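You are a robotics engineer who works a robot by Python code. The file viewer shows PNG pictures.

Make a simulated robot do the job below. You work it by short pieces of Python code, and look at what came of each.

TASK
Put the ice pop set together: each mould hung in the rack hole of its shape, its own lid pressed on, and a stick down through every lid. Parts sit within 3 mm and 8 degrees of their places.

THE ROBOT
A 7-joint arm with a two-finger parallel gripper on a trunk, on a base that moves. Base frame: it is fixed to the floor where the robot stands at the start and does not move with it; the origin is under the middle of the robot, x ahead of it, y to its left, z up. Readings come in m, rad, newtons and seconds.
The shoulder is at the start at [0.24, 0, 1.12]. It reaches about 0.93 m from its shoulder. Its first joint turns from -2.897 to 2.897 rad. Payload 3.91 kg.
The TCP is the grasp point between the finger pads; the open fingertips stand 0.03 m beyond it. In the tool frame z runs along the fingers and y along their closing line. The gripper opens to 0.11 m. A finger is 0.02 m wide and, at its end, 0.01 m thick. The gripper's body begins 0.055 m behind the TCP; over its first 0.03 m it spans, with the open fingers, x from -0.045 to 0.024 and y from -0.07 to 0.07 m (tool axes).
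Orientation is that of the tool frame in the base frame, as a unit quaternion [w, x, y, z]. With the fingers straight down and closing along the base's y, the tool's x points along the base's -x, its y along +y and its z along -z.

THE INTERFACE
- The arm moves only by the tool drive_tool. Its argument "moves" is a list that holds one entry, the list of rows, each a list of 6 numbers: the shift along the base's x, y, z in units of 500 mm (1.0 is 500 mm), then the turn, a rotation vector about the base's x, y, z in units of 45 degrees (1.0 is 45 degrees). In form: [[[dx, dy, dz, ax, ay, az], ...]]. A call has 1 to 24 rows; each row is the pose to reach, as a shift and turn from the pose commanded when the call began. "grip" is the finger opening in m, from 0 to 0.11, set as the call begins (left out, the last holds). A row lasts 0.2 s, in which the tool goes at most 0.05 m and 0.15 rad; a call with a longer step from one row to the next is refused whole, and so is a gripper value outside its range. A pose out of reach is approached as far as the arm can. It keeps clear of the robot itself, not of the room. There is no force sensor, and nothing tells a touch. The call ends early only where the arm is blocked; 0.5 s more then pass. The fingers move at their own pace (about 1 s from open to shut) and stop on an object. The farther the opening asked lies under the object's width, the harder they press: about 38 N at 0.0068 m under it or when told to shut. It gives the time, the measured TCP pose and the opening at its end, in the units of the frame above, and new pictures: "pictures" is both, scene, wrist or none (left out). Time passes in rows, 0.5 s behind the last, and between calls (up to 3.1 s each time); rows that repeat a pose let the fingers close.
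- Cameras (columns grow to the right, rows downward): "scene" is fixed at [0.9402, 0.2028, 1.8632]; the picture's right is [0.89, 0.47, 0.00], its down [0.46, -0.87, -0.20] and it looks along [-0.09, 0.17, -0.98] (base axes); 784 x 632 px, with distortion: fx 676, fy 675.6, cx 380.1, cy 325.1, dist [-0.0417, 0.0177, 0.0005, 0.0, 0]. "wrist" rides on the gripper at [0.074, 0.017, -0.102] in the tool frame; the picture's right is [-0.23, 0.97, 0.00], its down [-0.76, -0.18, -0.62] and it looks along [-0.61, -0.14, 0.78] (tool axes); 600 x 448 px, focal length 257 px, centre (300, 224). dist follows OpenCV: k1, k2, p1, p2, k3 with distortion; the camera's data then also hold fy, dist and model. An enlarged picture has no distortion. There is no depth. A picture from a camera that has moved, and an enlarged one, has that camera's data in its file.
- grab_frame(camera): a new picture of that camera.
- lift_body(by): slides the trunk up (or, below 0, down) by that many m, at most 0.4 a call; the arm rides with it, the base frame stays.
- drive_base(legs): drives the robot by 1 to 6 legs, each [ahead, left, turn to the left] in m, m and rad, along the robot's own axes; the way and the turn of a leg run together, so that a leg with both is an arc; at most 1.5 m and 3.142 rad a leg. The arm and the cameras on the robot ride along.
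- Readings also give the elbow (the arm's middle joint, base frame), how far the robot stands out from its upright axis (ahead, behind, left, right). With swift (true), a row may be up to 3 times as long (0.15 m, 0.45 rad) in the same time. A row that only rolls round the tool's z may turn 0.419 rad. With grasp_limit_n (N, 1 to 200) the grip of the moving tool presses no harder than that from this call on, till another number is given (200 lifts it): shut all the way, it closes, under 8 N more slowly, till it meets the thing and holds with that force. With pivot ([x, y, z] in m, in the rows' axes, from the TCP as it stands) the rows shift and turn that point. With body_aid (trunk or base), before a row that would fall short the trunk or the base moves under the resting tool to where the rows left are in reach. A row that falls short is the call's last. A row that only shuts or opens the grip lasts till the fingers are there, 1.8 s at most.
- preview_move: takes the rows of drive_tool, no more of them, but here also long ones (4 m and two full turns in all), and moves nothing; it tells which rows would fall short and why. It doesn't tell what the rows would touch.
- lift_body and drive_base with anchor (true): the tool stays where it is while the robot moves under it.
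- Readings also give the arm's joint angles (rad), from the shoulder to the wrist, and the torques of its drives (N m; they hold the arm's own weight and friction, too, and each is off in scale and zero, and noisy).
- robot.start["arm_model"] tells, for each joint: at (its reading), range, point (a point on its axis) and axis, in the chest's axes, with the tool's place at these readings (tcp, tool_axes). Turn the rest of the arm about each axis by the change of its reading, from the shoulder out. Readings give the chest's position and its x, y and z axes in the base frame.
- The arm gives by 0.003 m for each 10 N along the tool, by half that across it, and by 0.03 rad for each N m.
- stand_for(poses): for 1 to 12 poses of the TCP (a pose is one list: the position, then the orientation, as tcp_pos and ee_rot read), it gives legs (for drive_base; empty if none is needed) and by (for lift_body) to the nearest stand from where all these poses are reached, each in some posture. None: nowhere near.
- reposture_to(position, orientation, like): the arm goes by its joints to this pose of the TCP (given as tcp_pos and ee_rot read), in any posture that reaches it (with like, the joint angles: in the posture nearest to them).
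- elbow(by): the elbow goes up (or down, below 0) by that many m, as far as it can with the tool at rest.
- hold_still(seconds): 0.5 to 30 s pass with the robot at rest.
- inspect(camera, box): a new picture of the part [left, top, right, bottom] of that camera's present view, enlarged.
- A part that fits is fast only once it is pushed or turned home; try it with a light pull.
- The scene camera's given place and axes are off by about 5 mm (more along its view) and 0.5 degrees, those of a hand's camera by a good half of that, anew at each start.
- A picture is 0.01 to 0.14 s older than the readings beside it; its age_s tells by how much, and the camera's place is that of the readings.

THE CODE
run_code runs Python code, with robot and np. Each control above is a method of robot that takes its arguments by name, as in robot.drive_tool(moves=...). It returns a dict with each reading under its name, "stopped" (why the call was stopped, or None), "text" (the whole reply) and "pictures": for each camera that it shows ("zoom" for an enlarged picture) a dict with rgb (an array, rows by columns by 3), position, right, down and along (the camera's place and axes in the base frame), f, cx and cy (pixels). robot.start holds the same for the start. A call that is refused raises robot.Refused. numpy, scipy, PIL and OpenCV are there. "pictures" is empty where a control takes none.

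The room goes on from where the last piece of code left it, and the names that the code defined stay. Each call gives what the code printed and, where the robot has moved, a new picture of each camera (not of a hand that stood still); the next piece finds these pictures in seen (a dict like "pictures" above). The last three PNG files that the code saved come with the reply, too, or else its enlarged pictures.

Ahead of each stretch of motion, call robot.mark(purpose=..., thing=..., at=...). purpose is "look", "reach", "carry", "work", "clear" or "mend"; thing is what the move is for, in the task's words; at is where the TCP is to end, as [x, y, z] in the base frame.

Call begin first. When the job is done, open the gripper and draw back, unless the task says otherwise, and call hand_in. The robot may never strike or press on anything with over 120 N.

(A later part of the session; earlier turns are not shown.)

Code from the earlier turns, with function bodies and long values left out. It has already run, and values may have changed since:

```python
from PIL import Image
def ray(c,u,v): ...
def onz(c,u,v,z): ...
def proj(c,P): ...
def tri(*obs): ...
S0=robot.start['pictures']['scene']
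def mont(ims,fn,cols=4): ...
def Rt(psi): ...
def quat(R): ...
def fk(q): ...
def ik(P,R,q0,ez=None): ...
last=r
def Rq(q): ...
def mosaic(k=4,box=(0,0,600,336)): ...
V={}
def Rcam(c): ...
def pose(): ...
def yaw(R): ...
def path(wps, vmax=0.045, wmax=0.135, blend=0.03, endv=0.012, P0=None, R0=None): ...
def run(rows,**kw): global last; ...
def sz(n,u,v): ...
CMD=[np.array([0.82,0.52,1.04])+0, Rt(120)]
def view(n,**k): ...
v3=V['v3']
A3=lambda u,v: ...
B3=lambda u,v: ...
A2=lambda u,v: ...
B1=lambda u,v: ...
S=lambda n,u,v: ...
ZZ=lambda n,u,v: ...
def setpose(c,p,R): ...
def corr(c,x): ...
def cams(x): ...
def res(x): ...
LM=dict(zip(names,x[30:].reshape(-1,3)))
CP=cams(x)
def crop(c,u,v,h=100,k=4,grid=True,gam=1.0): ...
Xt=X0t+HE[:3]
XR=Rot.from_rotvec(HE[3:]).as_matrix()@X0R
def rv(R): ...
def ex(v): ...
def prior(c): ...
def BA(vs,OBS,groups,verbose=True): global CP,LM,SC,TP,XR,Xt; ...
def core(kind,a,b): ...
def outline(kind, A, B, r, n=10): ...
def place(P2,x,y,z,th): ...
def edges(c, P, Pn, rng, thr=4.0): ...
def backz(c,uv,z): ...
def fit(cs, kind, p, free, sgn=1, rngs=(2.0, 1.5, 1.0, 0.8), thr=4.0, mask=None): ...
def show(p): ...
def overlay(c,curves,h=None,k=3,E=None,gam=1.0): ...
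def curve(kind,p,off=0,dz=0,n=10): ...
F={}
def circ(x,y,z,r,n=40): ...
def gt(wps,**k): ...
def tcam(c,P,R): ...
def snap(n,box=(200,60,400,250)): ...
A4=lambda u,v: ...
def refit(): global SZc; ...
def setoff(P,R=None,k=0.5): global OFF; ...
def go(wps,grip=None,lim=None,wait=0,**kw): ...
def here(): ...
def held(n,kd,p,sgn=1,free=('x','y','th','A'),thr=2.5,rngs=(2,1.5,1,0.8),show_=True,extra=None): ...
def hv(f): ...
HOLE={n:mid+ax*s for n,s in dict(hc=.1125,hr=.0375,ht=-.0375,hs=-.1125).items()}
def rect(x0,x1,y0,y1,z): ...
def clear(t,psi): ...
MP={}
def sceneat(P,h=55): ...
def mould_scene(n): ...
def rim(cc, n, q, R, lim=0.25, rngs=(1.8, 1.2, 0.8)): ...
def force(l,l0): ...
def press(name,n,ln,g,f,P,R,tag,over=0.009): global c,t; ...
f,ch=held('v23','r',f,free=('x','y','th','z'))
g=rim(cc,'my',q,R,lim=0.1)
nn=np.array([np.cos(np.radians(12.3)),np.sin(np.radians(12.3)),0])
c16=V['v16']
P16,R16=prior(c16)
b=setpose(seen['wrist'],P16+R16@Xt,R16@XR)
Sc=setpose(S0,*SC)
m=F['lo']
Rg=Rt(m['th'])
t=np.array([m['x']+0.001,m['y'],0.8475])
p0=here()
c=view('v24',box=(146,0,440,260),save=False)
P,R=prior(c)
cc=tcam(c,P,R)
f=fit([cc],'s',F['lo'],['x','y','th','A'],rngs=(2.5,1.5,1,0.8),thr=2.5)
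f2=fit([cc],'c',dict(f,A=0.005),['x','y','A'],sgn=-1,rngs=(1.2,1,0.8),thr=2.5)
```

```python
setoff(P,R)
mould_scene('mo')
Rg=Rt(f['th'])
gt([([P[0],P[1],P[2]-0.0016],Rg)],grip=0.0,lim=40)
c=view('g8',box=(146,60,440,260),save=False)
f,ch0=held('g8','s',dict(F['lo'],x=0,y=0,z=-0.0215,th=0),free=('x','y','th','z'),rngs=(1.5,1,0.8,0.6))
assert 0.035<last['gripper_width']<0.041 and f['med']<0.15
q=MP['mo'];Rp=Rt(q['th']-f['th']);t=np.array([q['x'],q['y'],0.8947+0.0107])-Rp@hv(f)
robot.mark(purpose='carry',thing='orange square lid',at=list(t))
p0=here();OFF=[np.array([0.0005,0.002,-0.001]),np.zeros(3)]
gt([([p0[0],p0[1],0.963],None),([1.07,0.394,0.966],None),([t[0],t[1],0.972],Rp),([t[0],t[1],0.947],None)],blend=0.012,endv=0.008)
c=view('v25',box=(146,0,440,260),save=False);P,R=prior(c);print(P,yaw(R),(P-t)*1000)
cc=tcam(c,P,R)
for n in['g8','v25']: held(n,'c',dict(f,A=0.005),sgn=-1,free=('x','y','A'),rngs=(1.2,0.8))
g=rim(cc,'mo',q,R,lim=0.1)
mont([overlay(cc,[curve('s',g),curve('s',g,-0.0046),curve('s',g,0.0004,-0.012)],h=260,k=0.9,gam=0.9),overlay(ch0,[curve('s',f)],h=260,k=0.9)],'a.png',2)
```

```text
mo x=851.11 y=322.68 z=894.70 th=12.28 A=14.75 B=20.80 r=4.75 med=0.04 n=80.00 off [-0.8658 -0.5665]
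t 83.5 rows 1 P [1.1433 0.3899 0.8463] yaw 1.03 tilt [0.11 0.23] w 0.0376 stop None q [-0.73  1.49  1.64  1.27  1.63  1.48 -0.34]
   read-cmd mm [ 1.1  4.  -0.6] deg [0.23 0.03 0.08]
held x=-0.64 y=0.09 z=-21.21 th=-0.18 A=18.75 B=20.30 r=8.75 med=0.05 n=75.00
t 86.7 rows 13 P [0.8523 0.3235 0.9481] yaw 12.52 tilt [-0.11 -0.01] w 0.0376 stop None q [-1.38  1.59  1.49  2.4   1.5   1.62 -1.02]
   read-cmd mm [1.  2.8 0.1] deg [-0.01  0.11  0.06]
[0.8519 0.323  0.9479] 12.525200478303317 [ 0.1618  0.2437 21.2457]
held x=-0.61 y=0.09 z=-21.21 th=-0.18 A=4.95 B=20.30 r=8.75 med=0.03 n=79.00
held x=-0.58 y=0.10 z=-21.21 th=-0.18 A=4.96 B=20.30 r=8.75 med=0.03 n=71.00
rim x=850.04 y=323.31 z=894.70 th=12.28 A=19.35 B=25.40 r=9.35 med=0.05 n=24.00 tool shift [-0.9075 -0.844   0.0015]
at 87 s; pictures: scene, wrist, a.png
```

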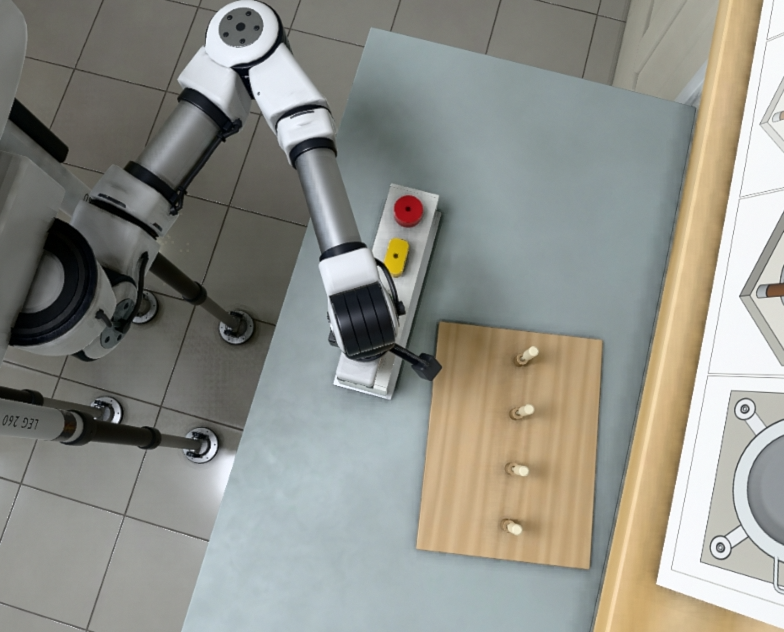

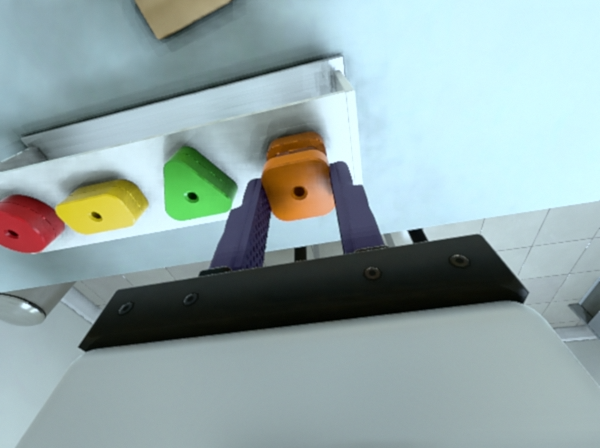

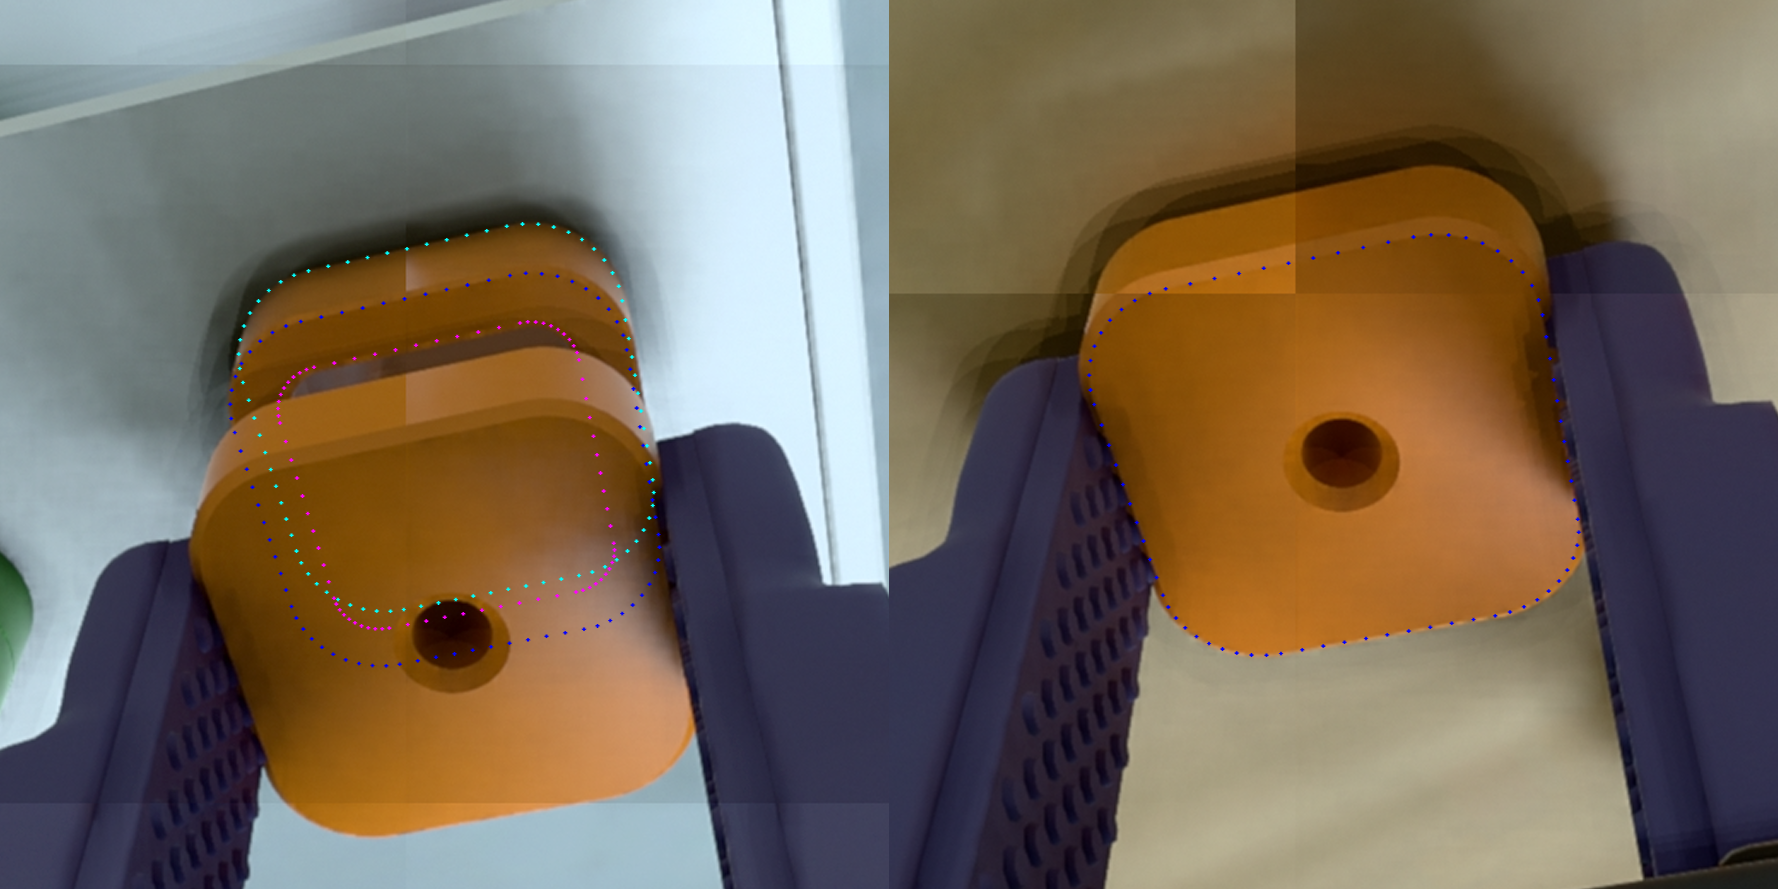

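```python
press('orange square lid','mo','lo',g,f,P,R,'p4')
vv=view('v26',box=(0,0,440,290),save=False);Image.fromarray(vv['rgb'][400:,:1500]).save('b.png')
```

```text
target [0.8507 0.3234 0.9266] [ -1.2307   0.3834 -21.2457] 12.460280640175672
t 88.0 rows 6 P [0.8504 0.3237 0.9265] yaw 12.52 tilt [0.09 0.24] w 0.0376 stop None q [-1.39  1.57  1.55  2.41  1.56  1.59 -1.02]
   read-cmd mm [0.4 2.6 8.7] deg [ 0.24 -0.05  0.09]
force [  1.1727  -0.2672 -27.1015]
at [0.0243 0.7275 0.4536]
t 88.8 rows 2 P [0.8517 0.3244 0.9299] yaw 12.52 tilt [-0.11 -0.01] w 0.0376 stop None q [-1.39  1.57  1.54  2.41  1.55  1.59 -1.02]
   read-cmd mm [ 1.7  3.3 -0.4] deg [-0.01  0.15  0.09]
at [0.1642 0.0255 2.9579]
at 89 s; pictures: scene, wrist, a.png, b.png
```

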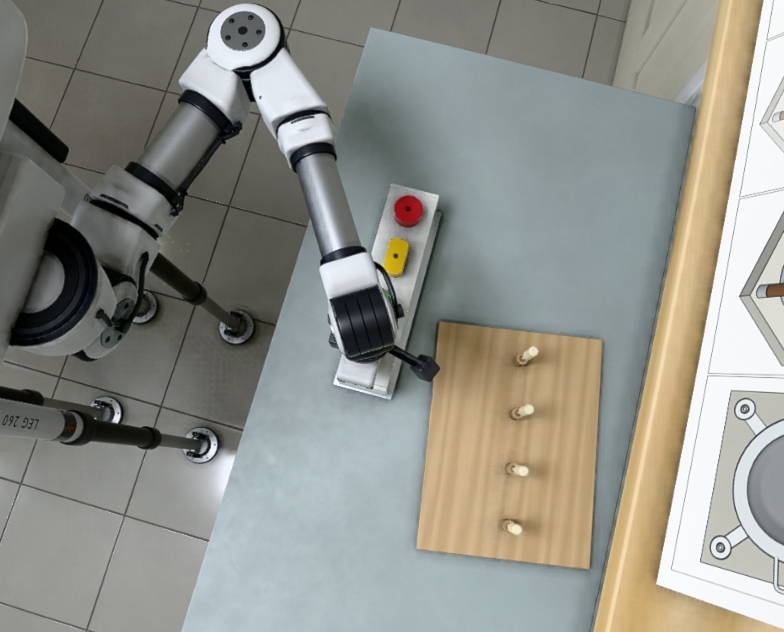

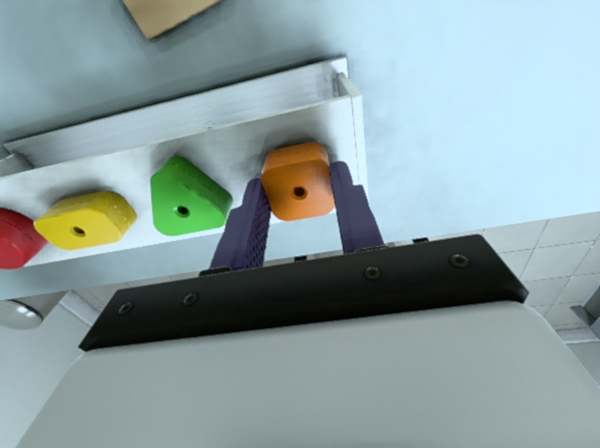

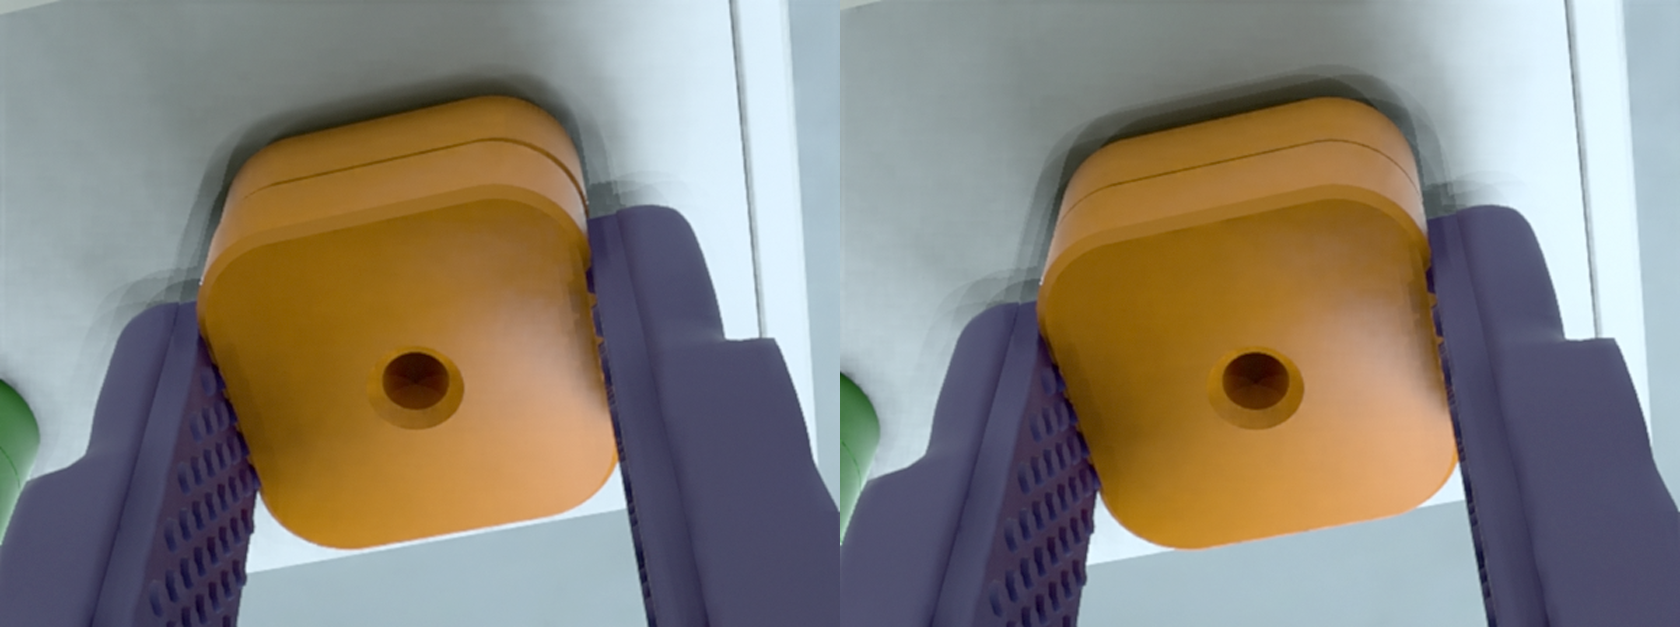

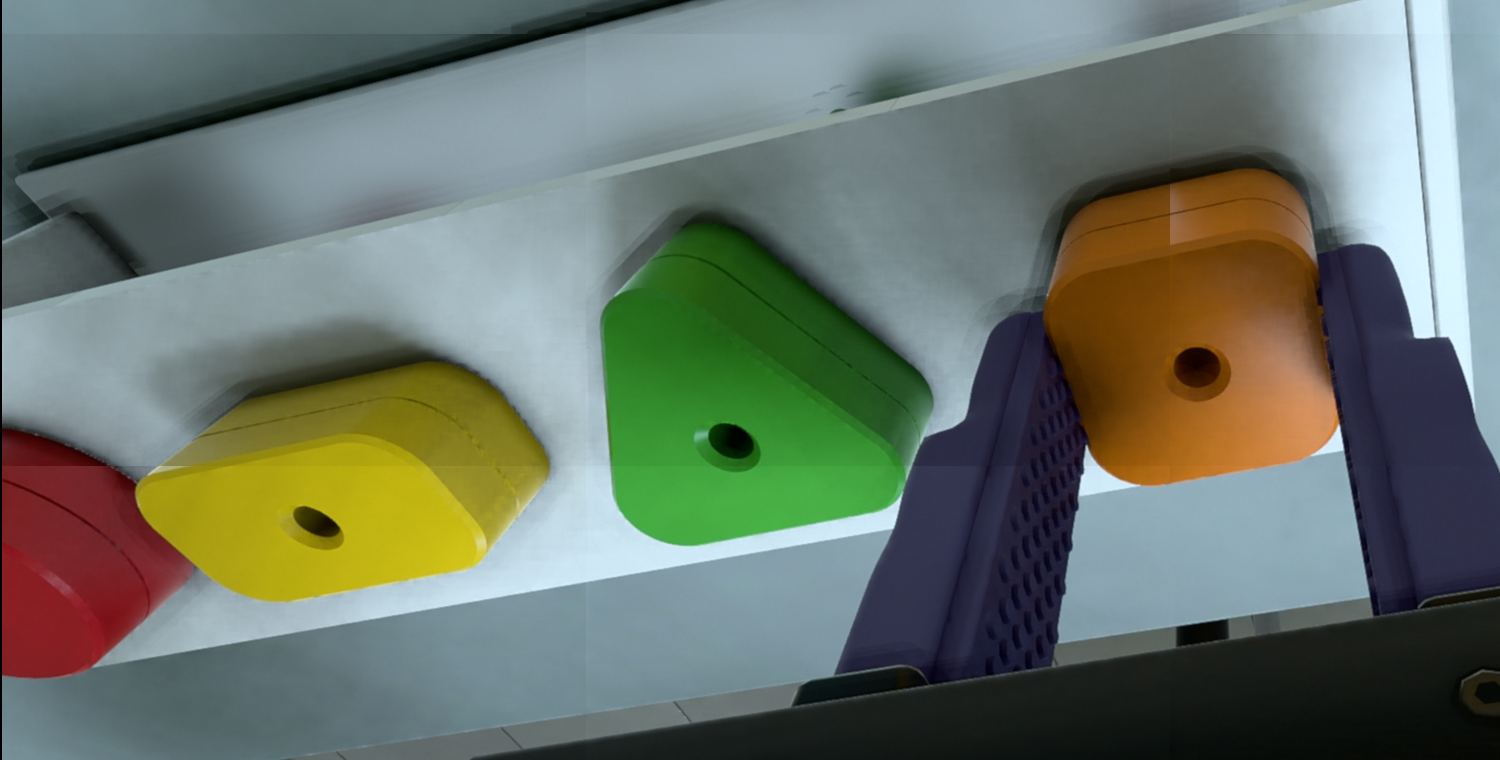

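```python
V3=setpose(v3,*CP['v3']);V4=setpose(V['v4'],*CP['v4']);ST={};ims=[]
for n in['s1','s2','s3','s4']:
    s=sceneat(LM[n]-[0,0,0.04],45);p=LM[n]
    ST[n]=fit([s],'c',dict(x=p[0],y=p[1],z=p[2],th=0,A=0.0055,B=0,r=0),['x','y','A'],rngs=(1.2,0.8),thr=2.5);print(n,show(ST[n]),p)
    ims.append(overlay(s,[circ(*p,0.0055),circ(p[0],p[1],p[2]-0.036,0.0075),circ(p[0],p[1],0.838,0.009),circ(p[0],p[1],0.838,0.003),circ(p[0],p[1],0.8043,0.009)],k=1.5))
for n,cv in[('s2',V4),('s3',V4),('s3',V3),('s4',V3)]:
    p=LM[n];ims.append(overlay(cv,[circ(*p,0.0055),circ(p[0],p[1],p[2]-0.036,0.0075),circ(p[0],p[1],0.838,0.009),circ(p[0],p[1],0.838,0.003),circ(p[0],p[1],0.8043,0.009)],k=1.5))
mont(ims[:4],'a.png',2);mont(ims[4:],'b.png',2)
```

```text
s1 x=1059.37 y=435.26 z=906.48 th=0.00 A=4.98 B=0.00 r=0.00 med=0.02 n=61.00 [1.0592 0.4352 0.9065]
s2 x=1088.61 y=357.63 z=906.56 th=0.00 A=5.01 B=0.00 r=0.00 med=0.02 n=58.00 [1.0884 0.3574 0.9066]
s3 x=1118.43 y=277.26 z=906.56 th=0.00 A=5.00 B=0.00 r=0.00 med=0.03 n=62.00 [1.1182 0.2771 0.9066]
s4 x=1143.51 y=201.95 z=906.54 th=0.00 A=5.02 B=0.00 r=0.00 med=0.02 n=63.00 [1.1434 0.2017 0.9065]
at 89 s; pictures: a.png, b.png
```

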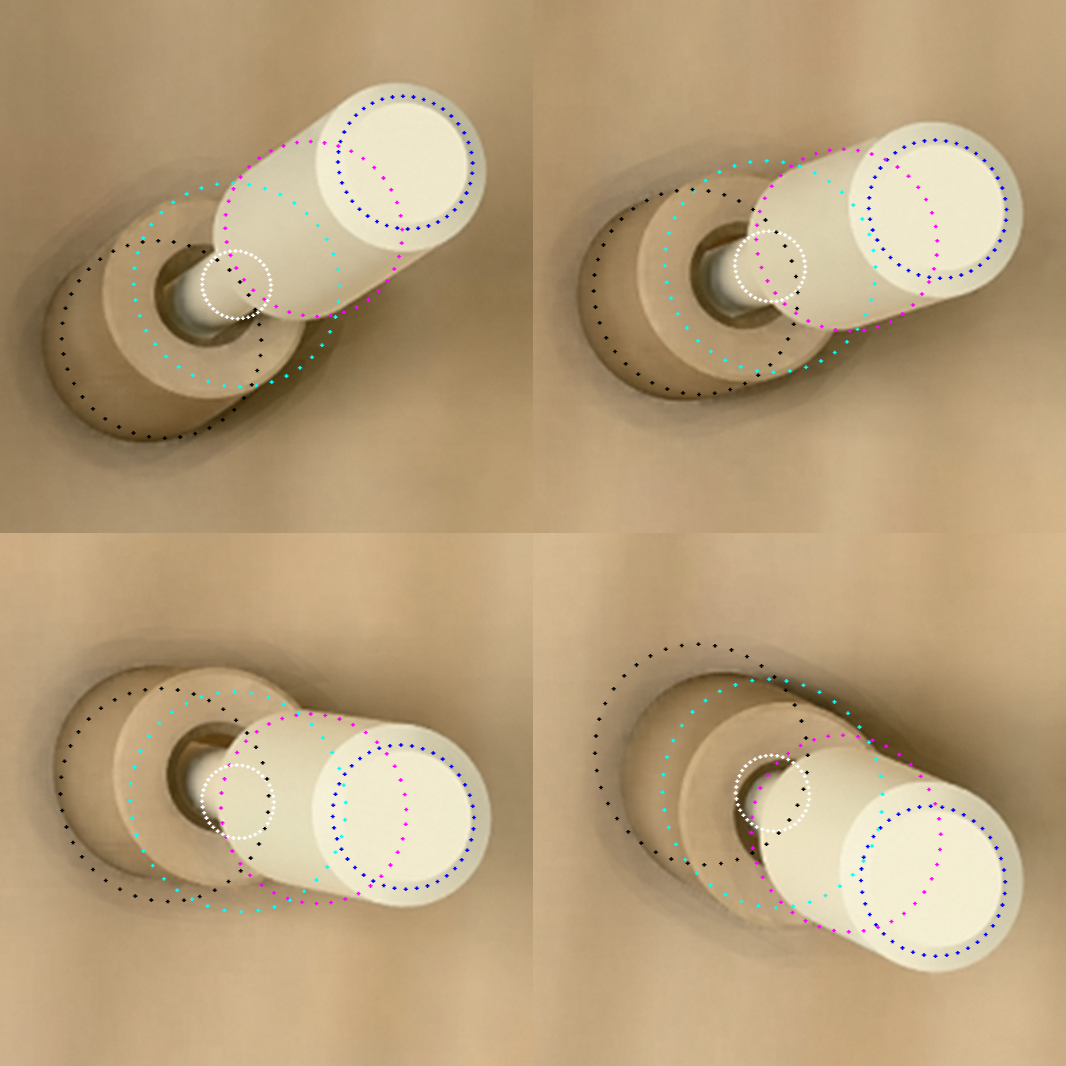

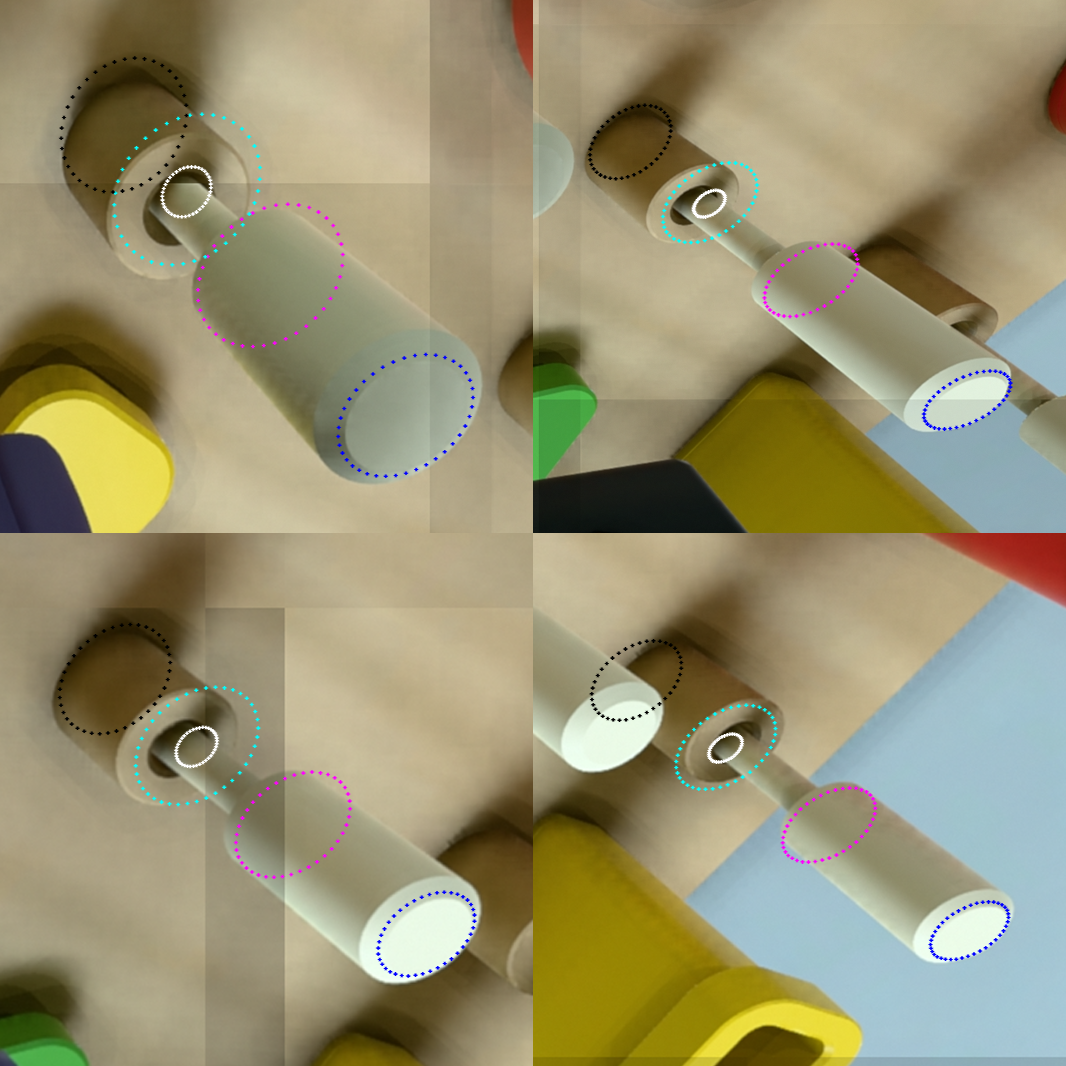

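```python
HO={};ims=[]
ini=dict(s1=(204,296),s2=(742,276),s3=(222,777),s4=(791,816))
for i,n in enumerate(['s1','s2','s3','s4']):
    s=sceneat(LM[n]-[0,0,0.04],45);p=LM[n]
    cur=[circ(*p,0.0055),circ(p[0],p[1],p[2]-0.036,0.0075),circ(p[0],p[1],0.838,0.009),circ(p[0],p[1],0.838,0.003),circ(p[0],p[1],0.8043,0.009)]
    al=np.vstack([proj(s,x_) for x_ in cur]);m=(al.max(0)+al.min(0))/2;h=int((al.max(0)-al.min(0)).max()/2*1.25)+5;k=400/h/1.5
    uv=(np.array(ini[n])-[533*(i%2),533*(i//2)])/k+m-h
    HO[n]=(s,uv)
print(tri((HO['s2'][0],*HO['s2'][1]),(V4,900+659,452)),tri((HO['s3'][0],*HO['s3'][1]),(V4,900+1031,640),(V3,1000+737,517)),tri((HO['s4'][0],*HO['s4'][1]),(V3,1000+973,638)))
HA={}
for n in HO:
    s,uv=HO[n];p=onz(s,*uv,0.8345)
    away=(LM[n]-SC[0])[:2];away/=np.linalg.norm(away)
    q=fit([s],'c',dict(x=p[0],y=p[1],z=p[2],th=0,A=0.0088,B=0,r=0),['x','y','A'],rngs=(1,0.6),thr=1.5,mask=lambda P2,N2:N2@away<0.4)
    HA[n]=np.array([q['x'],q['y']]);d=np.array([ST[n]['x'],ST[n]['y']])-HA[n]
    print(n,show(q),'lean',d*1000,np.degrees(np.arctan2(d[1],d[0])).round());ims.append(overlay(s,[curve('c',q)],h=150,k=2))
mont(ims,'a.png')
```

```text
(array([1.0869, 0.3558, 0.8365]), [0.0, 0.0]) (array([1.1163, 0.2783, 0.8365]), [0.0001, 0.0002, 0.0001]) (array([1.1458, 0.2008, 0.8371]), [0.0, 0.0])
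s1 x=1057.68 y=433.71 z=834.50 th=0.00 A=8.93 B=0.00 r=0.00 med=0.04 n=51.00 lean [1.691  1.5563] 43.0
s2 x=1086.96 y=355.82 z=834.50 th=0.00 A=8.76 B=0.00 r=0.00 med=0.10 n=51.00 lean [1.6441 1.8101] 48.0
s3 x=1116.67 y=278.46 z=834.50 th=0.00 A=8.52 B=0.00 r=0.00 med=0.06 n=39.00 lean [ 1.7524 -1.2073] -35.0
s4 x=1145.82 y=200.86 z=834.50 th=0.00 A=8.38 B=0.00 r=0.00 med=0.17 n=40.00 lean [-2.3129  1.0871] 155.0
at 89 s; pictures: a.png
```

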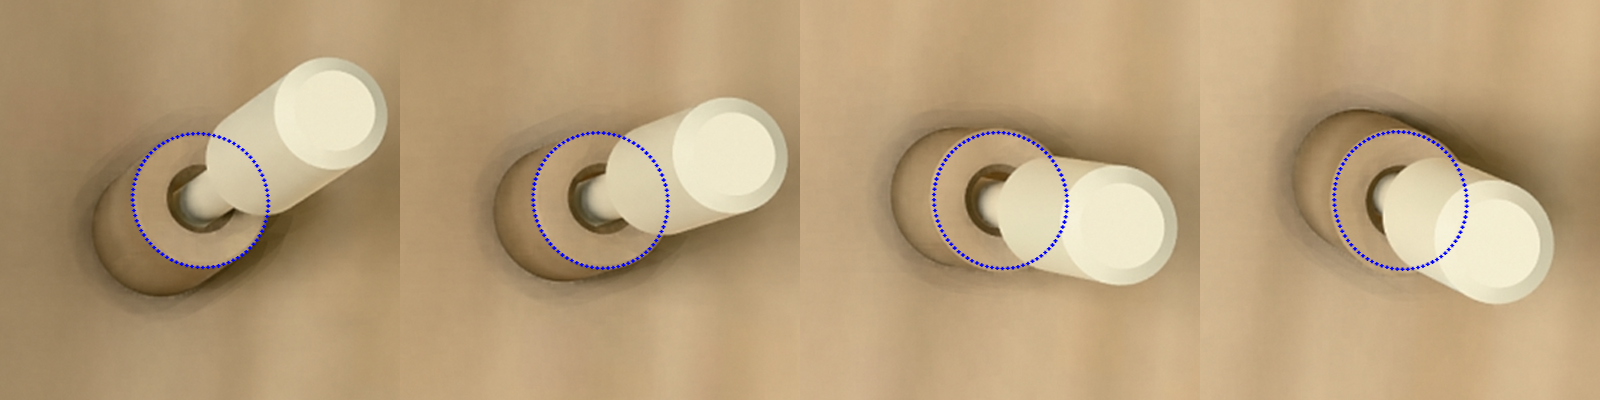

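```python
HA=dict(s1=np.array([1.0575,0.4333]),s2=np.array([1.0869,0.3558]),s3=np.array([1.1163,0.2783]),s4=np.array([1.1458,0.2008]))
robot.mark(purpose='clear',thing='orange square lid',at=list(t))
run(np.array([[0,0,-0.003/0.5,0,0,0]]*2),grip=0.05);CMD[0]=CMD[0]-[0,0,0.003]
def stick_view(n,tag,t):
    global c,P,R,cc,f,ax_
    c=view(tag,box=(146,0,440,290),save=False);P,R=prior(c);print(P,yaw(R),(P-t)*1000)
    cc=tcam(c,P,R);f=fit([cc],'c',dict(ST[n],A=0.005),['x','y','A'],rngs=(2.5,1.5,0.8),thr=2.5);print(show(f))
    ax_=HA[n]+np.array([f['x']-ST[n]['x'],f['y']-ST[n]['y']])
    print('top in tool',R.T@(np.array([f[k] for k in 'xyz'])-P)*1000,'axis in tool',(R.T@(np.r_[ax_,P[2]]-P))[:2]*1000)
    mont([overlay(cc,[curve('c',f),circ(*HA[n],0.8366,0.009),circ(*ax_,0.8366,0.009)],h=380)],'a.png',1)
Rg=Rt(-43);t=np.r_[HA['s1'],0.9125]
robot.mark(purpose='reach',thing='stick',at=list(t))
p0=here();OFF=[np.array([0.0005,0.0025,-0.0005]),np.zeros(3)]
gt([([p0[0],p0[1],0.962],None),([t[0],t[1],0.962],Rg),(t,None)],blend=0.015,endv=0.008,grip=0.044)
stick_view('s1','v27',t)
```

```text
t 89.6 rows 2 P [0.8517 0.3234 0.9259] yaw 12.52 tilt [-0.13  0.1 ] w 0.0497 stop None q [-1.39  1.57  1.55  2.41  1.56  1.59 -1.02]
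t 92.5 rows 12 P [1.0589 0.4299 0.9113] yaw -42.92 tilt [-0.06  0.15] w 0.0439 stop None q [-1.    1.55  1.56  1.58  1.59  1.58  0.4 ]
   read-cmd mm [ 1.9 -0.9 -1.7] deg [0.15 0.06 0.08]
[1.0582 0.4311 0.9107] -42.950950513329815 [ 0.7009 -2.219  -1.804 ]
x=1058.81 y=435.84 z=906.48 th=0.00 A=5.01 B=0.00 r=0.00 med=0.06 n=73.00
top in tool [-2.7862 -3.8919  4.2296] axis in tool [-2.8281 -1.1862]
at 93 s; pictures: scene, wrist, a.png
```

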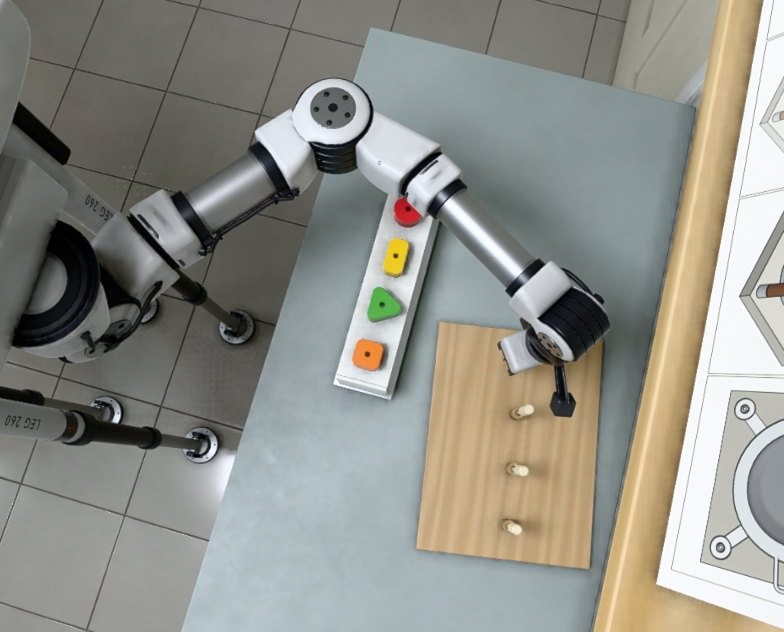

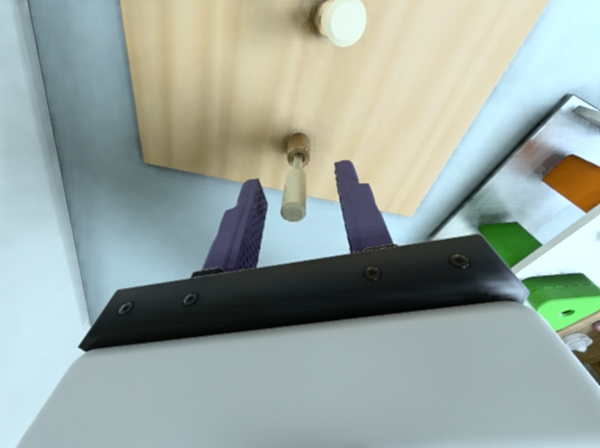

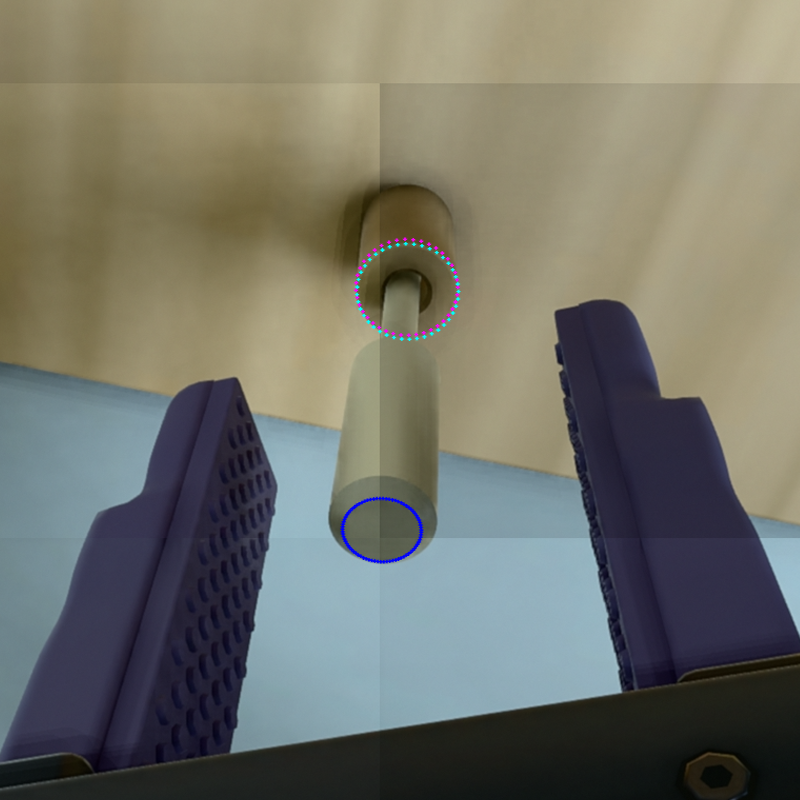

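```python
LZ=0.9057;LH={}
def lid_scene(n):
    p=HOLE[n].copy();p[2]=LZ;s=sceneat(p,45)
    q=fit([s],'c',dict(x=p[0],y=p[1],z=LZ,th=0,A=0.00495,B=0,r=0),['x','y','A'],sgn=-1,rngs=(2.2,1.5,1,0.7),thr=2.5)
    print(n,show(q),'off',(np.array([q['x'],q['y']])-p[:2])*1000);LH[n]=q
    return overlay(s,[curve('c',q)],h=120,k=2)
def stick_close(tag):
    global c,fs,ch
    setoff(P,R)
    gt([(np.r_[ax_,P[2]],Rg)],grip=0.0,lim=25)
    c=view(tag,box=(146,60,440,260),save=False)
    fs,ch=held(tag,'c',dict(x=0,y=0,z=f['z']-P[2],th=0,A=0.005,B=0,r=0),free=('x','y','A'),rngs=(2,1.2,0.8))
    return overlay(ch,[curve('c',fs),circ(fs['x'],fs['y'],fs['z']-0.036,0.007),circ(fs['x'],fs['y'],fs['z']-0.07,0.003)],h=200)
im=stick_close('g9')
mont([lid_scene(n) for n in['hc','hr','ht','hs']],'b.png');mont([im],'a.png',1)
```

```text
t 93.7 rows 1 P [1.0567 0.4362 0.9121] yaw -42.92 tilt [-0.06  0.15] w 0.0198 stop None q [-1.01  1.55  1.56  1.58  1.59  1.58  0.4 ]
   read-cmd mm [ 1.   2.6 -0.9] deg [0.23 0.07 0.1 ]
held x=1.34 y=-0.16 z=-4.22 th=0.00 A=4.91 B=0.00 r=0.00 med=0.16 n=45.00
hc x=803.38 y=543.80 z=905.70 th=0.00 A=4.97 B=0.00 r=0.00 med=0.03 n=73.00 off [-0.8025  0.6841]
hr x=819.80 y=469.86 z=905.70 th=0.00 A=4.07 B=0.00 r=0.00 med=0.13 n=69.00 off [-0.3105  0.0316]
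ht x=836.42 y=396.37 z=905.70 th=0.00 A=4.98 B=0.00 r=0.00 med=0.02 n=79.00 off [ 0.3749 -0.1689]
hs x=851.04 y=322.59 z=905.70 th=0.00 A=4.97 B=0.00 r=0.00 med=0.01 n=80.00 off [-0.9358 -0.6627]
at 94 s; pictures: scene, wrist, b.png, a.png
```

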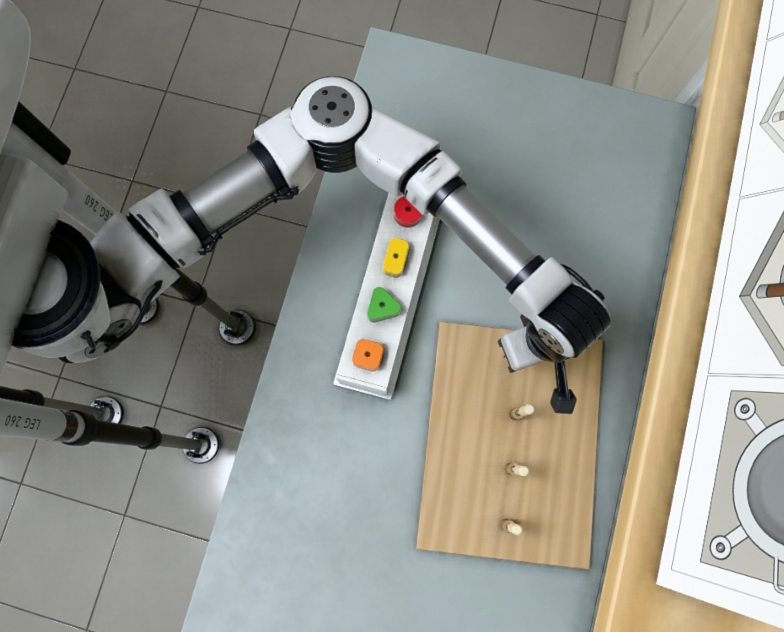

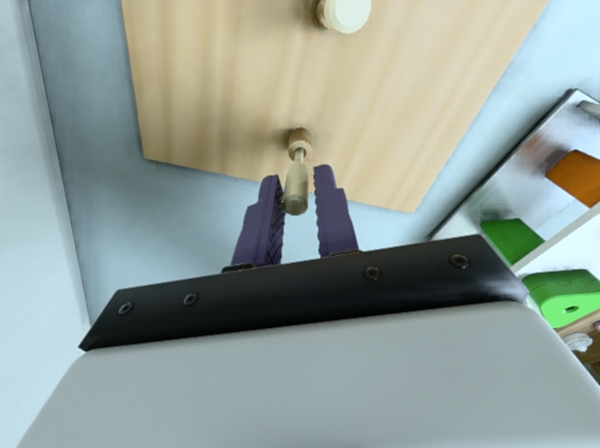

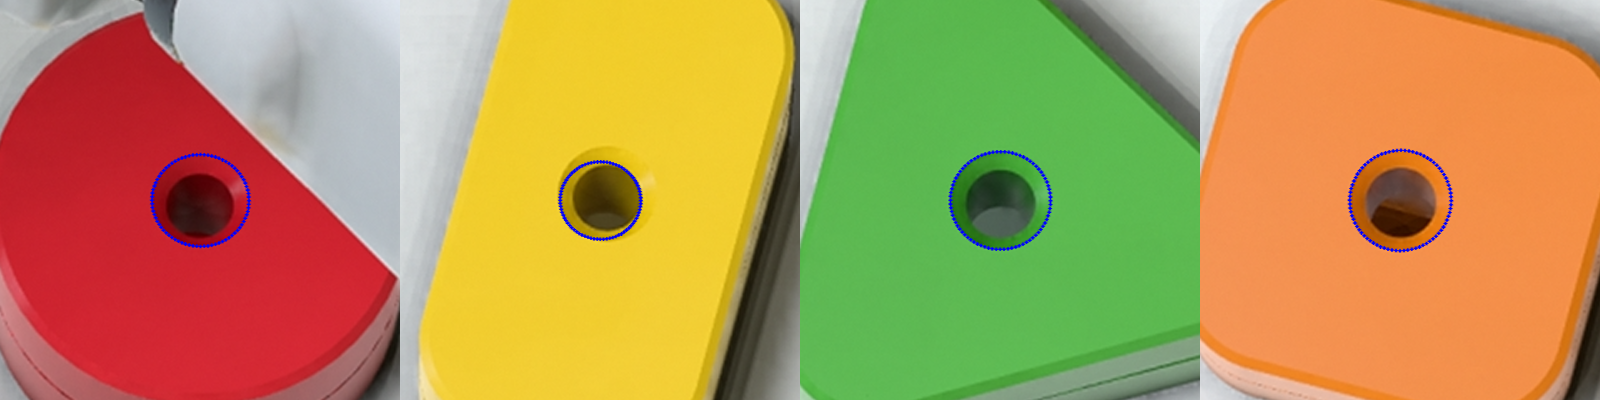

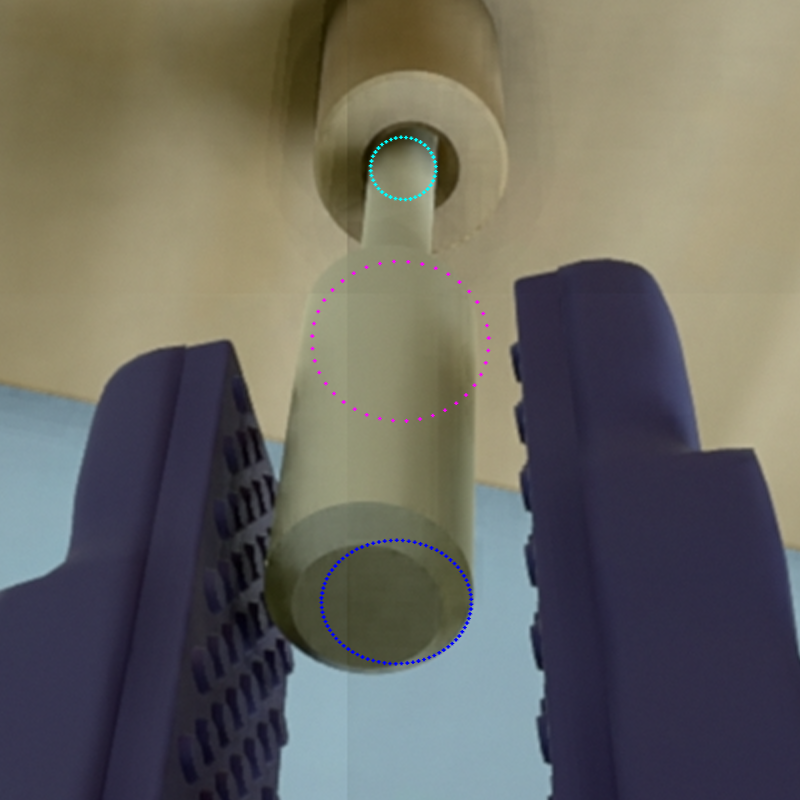

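```python
c=view('g9',box=(146,60,440,260),save=False)
fs,ch=held('g9','c',dict(x=0.001,y=0,z=-0.005,th=0,A=0.005,B=0,r=0),free=('x','y','A'),rngs=(1.5,1.2,0.8))
mont([overlay(ch,[curve('c',fs),circ(fs['x'],fs['y'],fs['z']-0.036,0.007),circ(fs['x'],fs['y'],fs['z']-0.07,0.003)],h=200)],'a.png',1)
```

```text
held x=1.17 y=-1.00 z=-5.00 th=0.00 A=4.32 B=0.00 r=0.00 med=0.18 n=53.00
at 94 s; pictures: a.png
```

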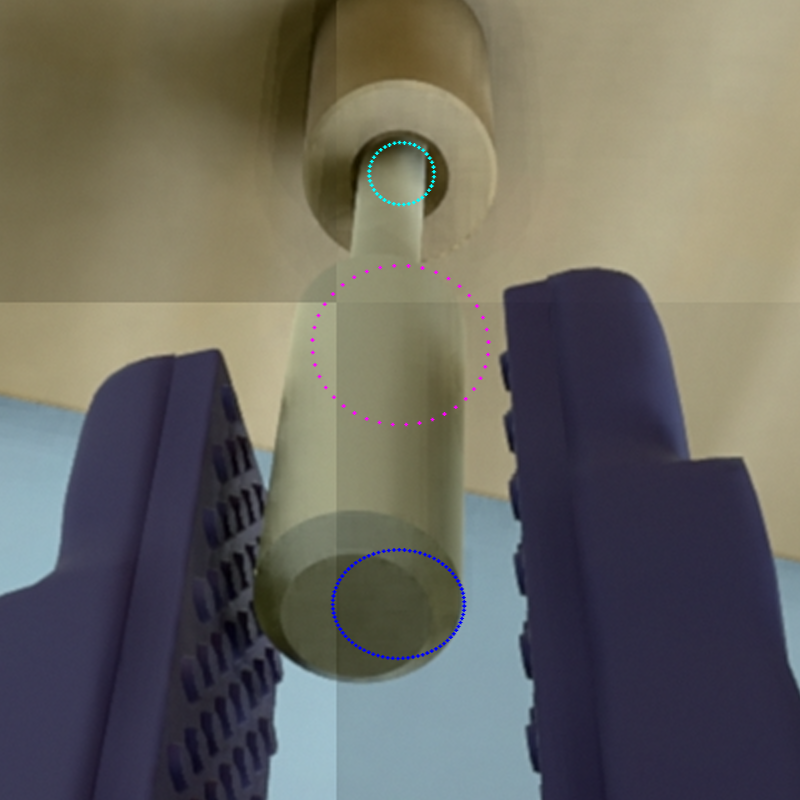

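```python
go([],grip=0.0,wait=1)
c=view('g9',box=(146,60,440,260),save=False)
fs,ch=held('g9','c',dict(x=0.001,y=0,z=-0.005,th=0,A=0.005,B=0,r=0),free=('x','y','A'),rngs=(1.2,1.0,0.8),thr=1.5)
mont([overlay(ch,[curve('c',fs),circ(fs['x'],fs['y'],fs['z']-0.036,0.007),circ(fs['x'],fs['y'],fs['z']-0.07,0.003)],h=200)],'a.png',1)
```

```text
t 94.5 rows 1 P [1.0565 0.4362 0.9119] yaw -42.92 tilt [-0.21  0.08] w 0.0129 stop None q [-1.01  1.55  1.56  1.58  1.59  1.58  0.4 ]
   read-cmd mm [ 0.8  2.6 -1.1] deg [0.17 0.22 0.1 ]
held x=0.72 y=-0.13 z=-5.00 th=0.00 A=4.83 B=0.00 r=0.00 med=0.21 n=77.00
at 95 s; pictures: scene, wrist, a.png
```

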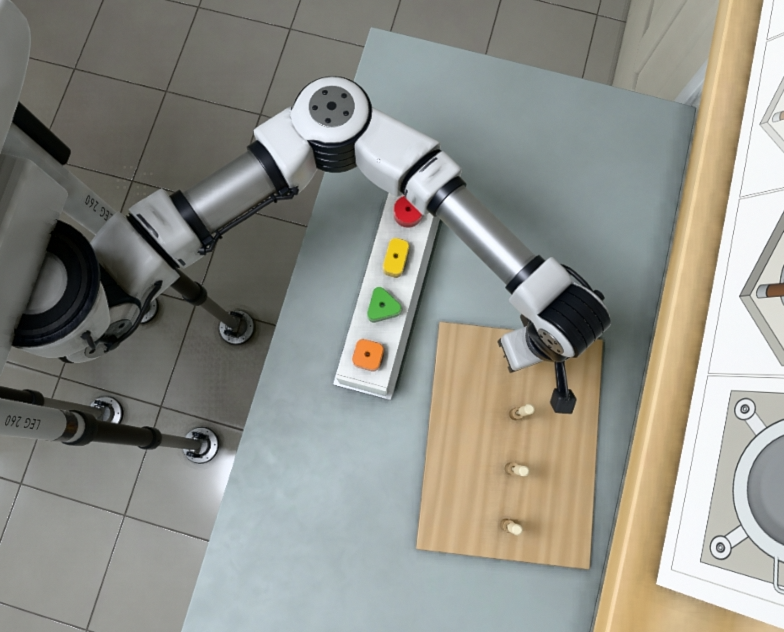

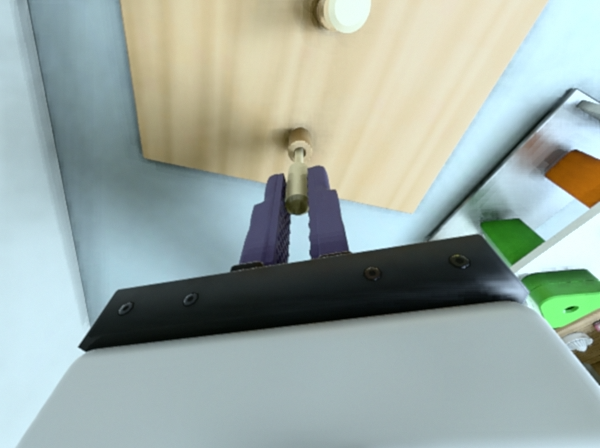

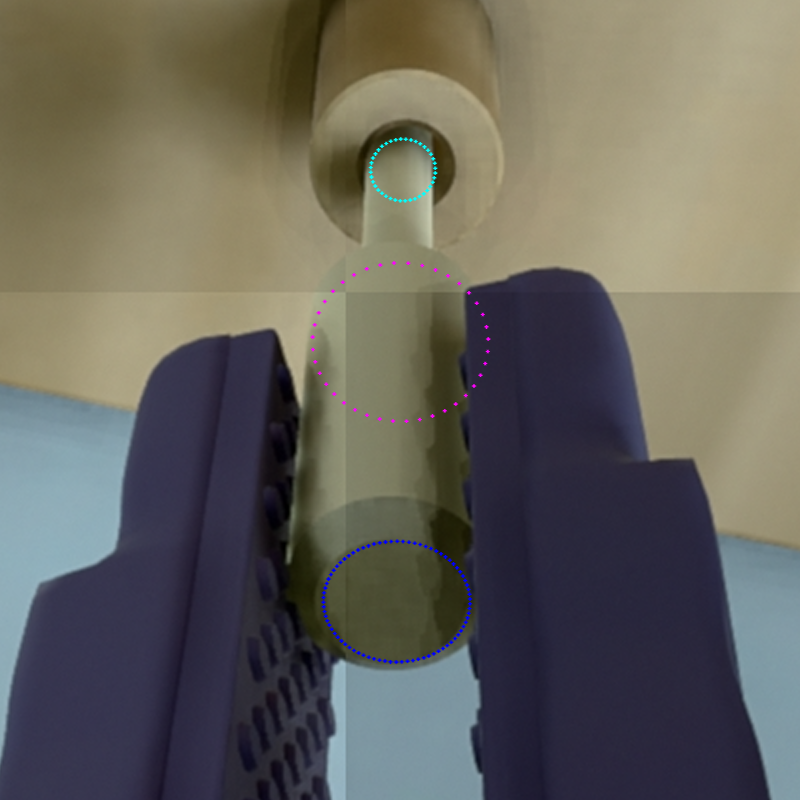

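```python
def stick_carry(hn,tag,hx,hz=0.005):
    global c,P,R,cc,ch,g,t
    q=LH[hn];t=np.array([q['x'],q['y'],LZ+0.040+hz])-Rg@[hx,0,0]
    robot.mark(purpose='carry',thing='stick',at=list(t))
    p0=here();OFF[0]=np.array([0.0008,0.002,-0.001]);OFF[1]=np.zeros(3)
    d=(t-p0)[:2];L=np.linalg.norm(d);d/=L;a=p0[:2]+d*0.06;b=t[:2]-d*0.07
    gt([([p0[0],p0[1],0.96],None),([*a,0.968],None),([*b,1.036],Rg),([t[0],t[1],1.036],None),([t[0],t[1],LZ+0.1+hz+0.008],None)],blend=0.012,endv=0.007)
    c=view(tag,box=(146,0,440,260),save=False);P,R=prior(c);print(P,yaw(R),(P-t)*1000)
    cc=tcam(c,P,R);ch=tcam(c,np.zeros(3),Rt(0))
stick_carry('hc','v28',0.0008)
q=LH['hc'];lid=dict(F['lr'],x=q['x'],y=q['y'],z=LZ)
tip=P+R@[0.0008,0,0.105]
mont([overlay(cc,[curve('c',lid),curve('c',q),circ(*tip,0.003)],h=130),overlay(cc,[curve('c',lid),curve('c',q),circ(*tip,0.003),circ(*(P+R@[0.0008,0,0.005]),0.005)],h=330)],'a.png',2)
```

```text
t 97.1 rows 11 P [0.8033 0.5451 1.0163] yaw -42.92 tilt [-0.21  0.08] w 0.0129 stop None q [-1.75  1.68  1.36  2.03  1.38  1.71  0.68]
   read-cmd mm [ 1.3  2.8 -3.4] deg [0.08 0.21 0.08]
[0.8026 0.5454 1.0165] -42.91720677346718 [-0.2383  1.0559 65.807 ]
at 97 s; pictures: scene, wrist, a.png
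```

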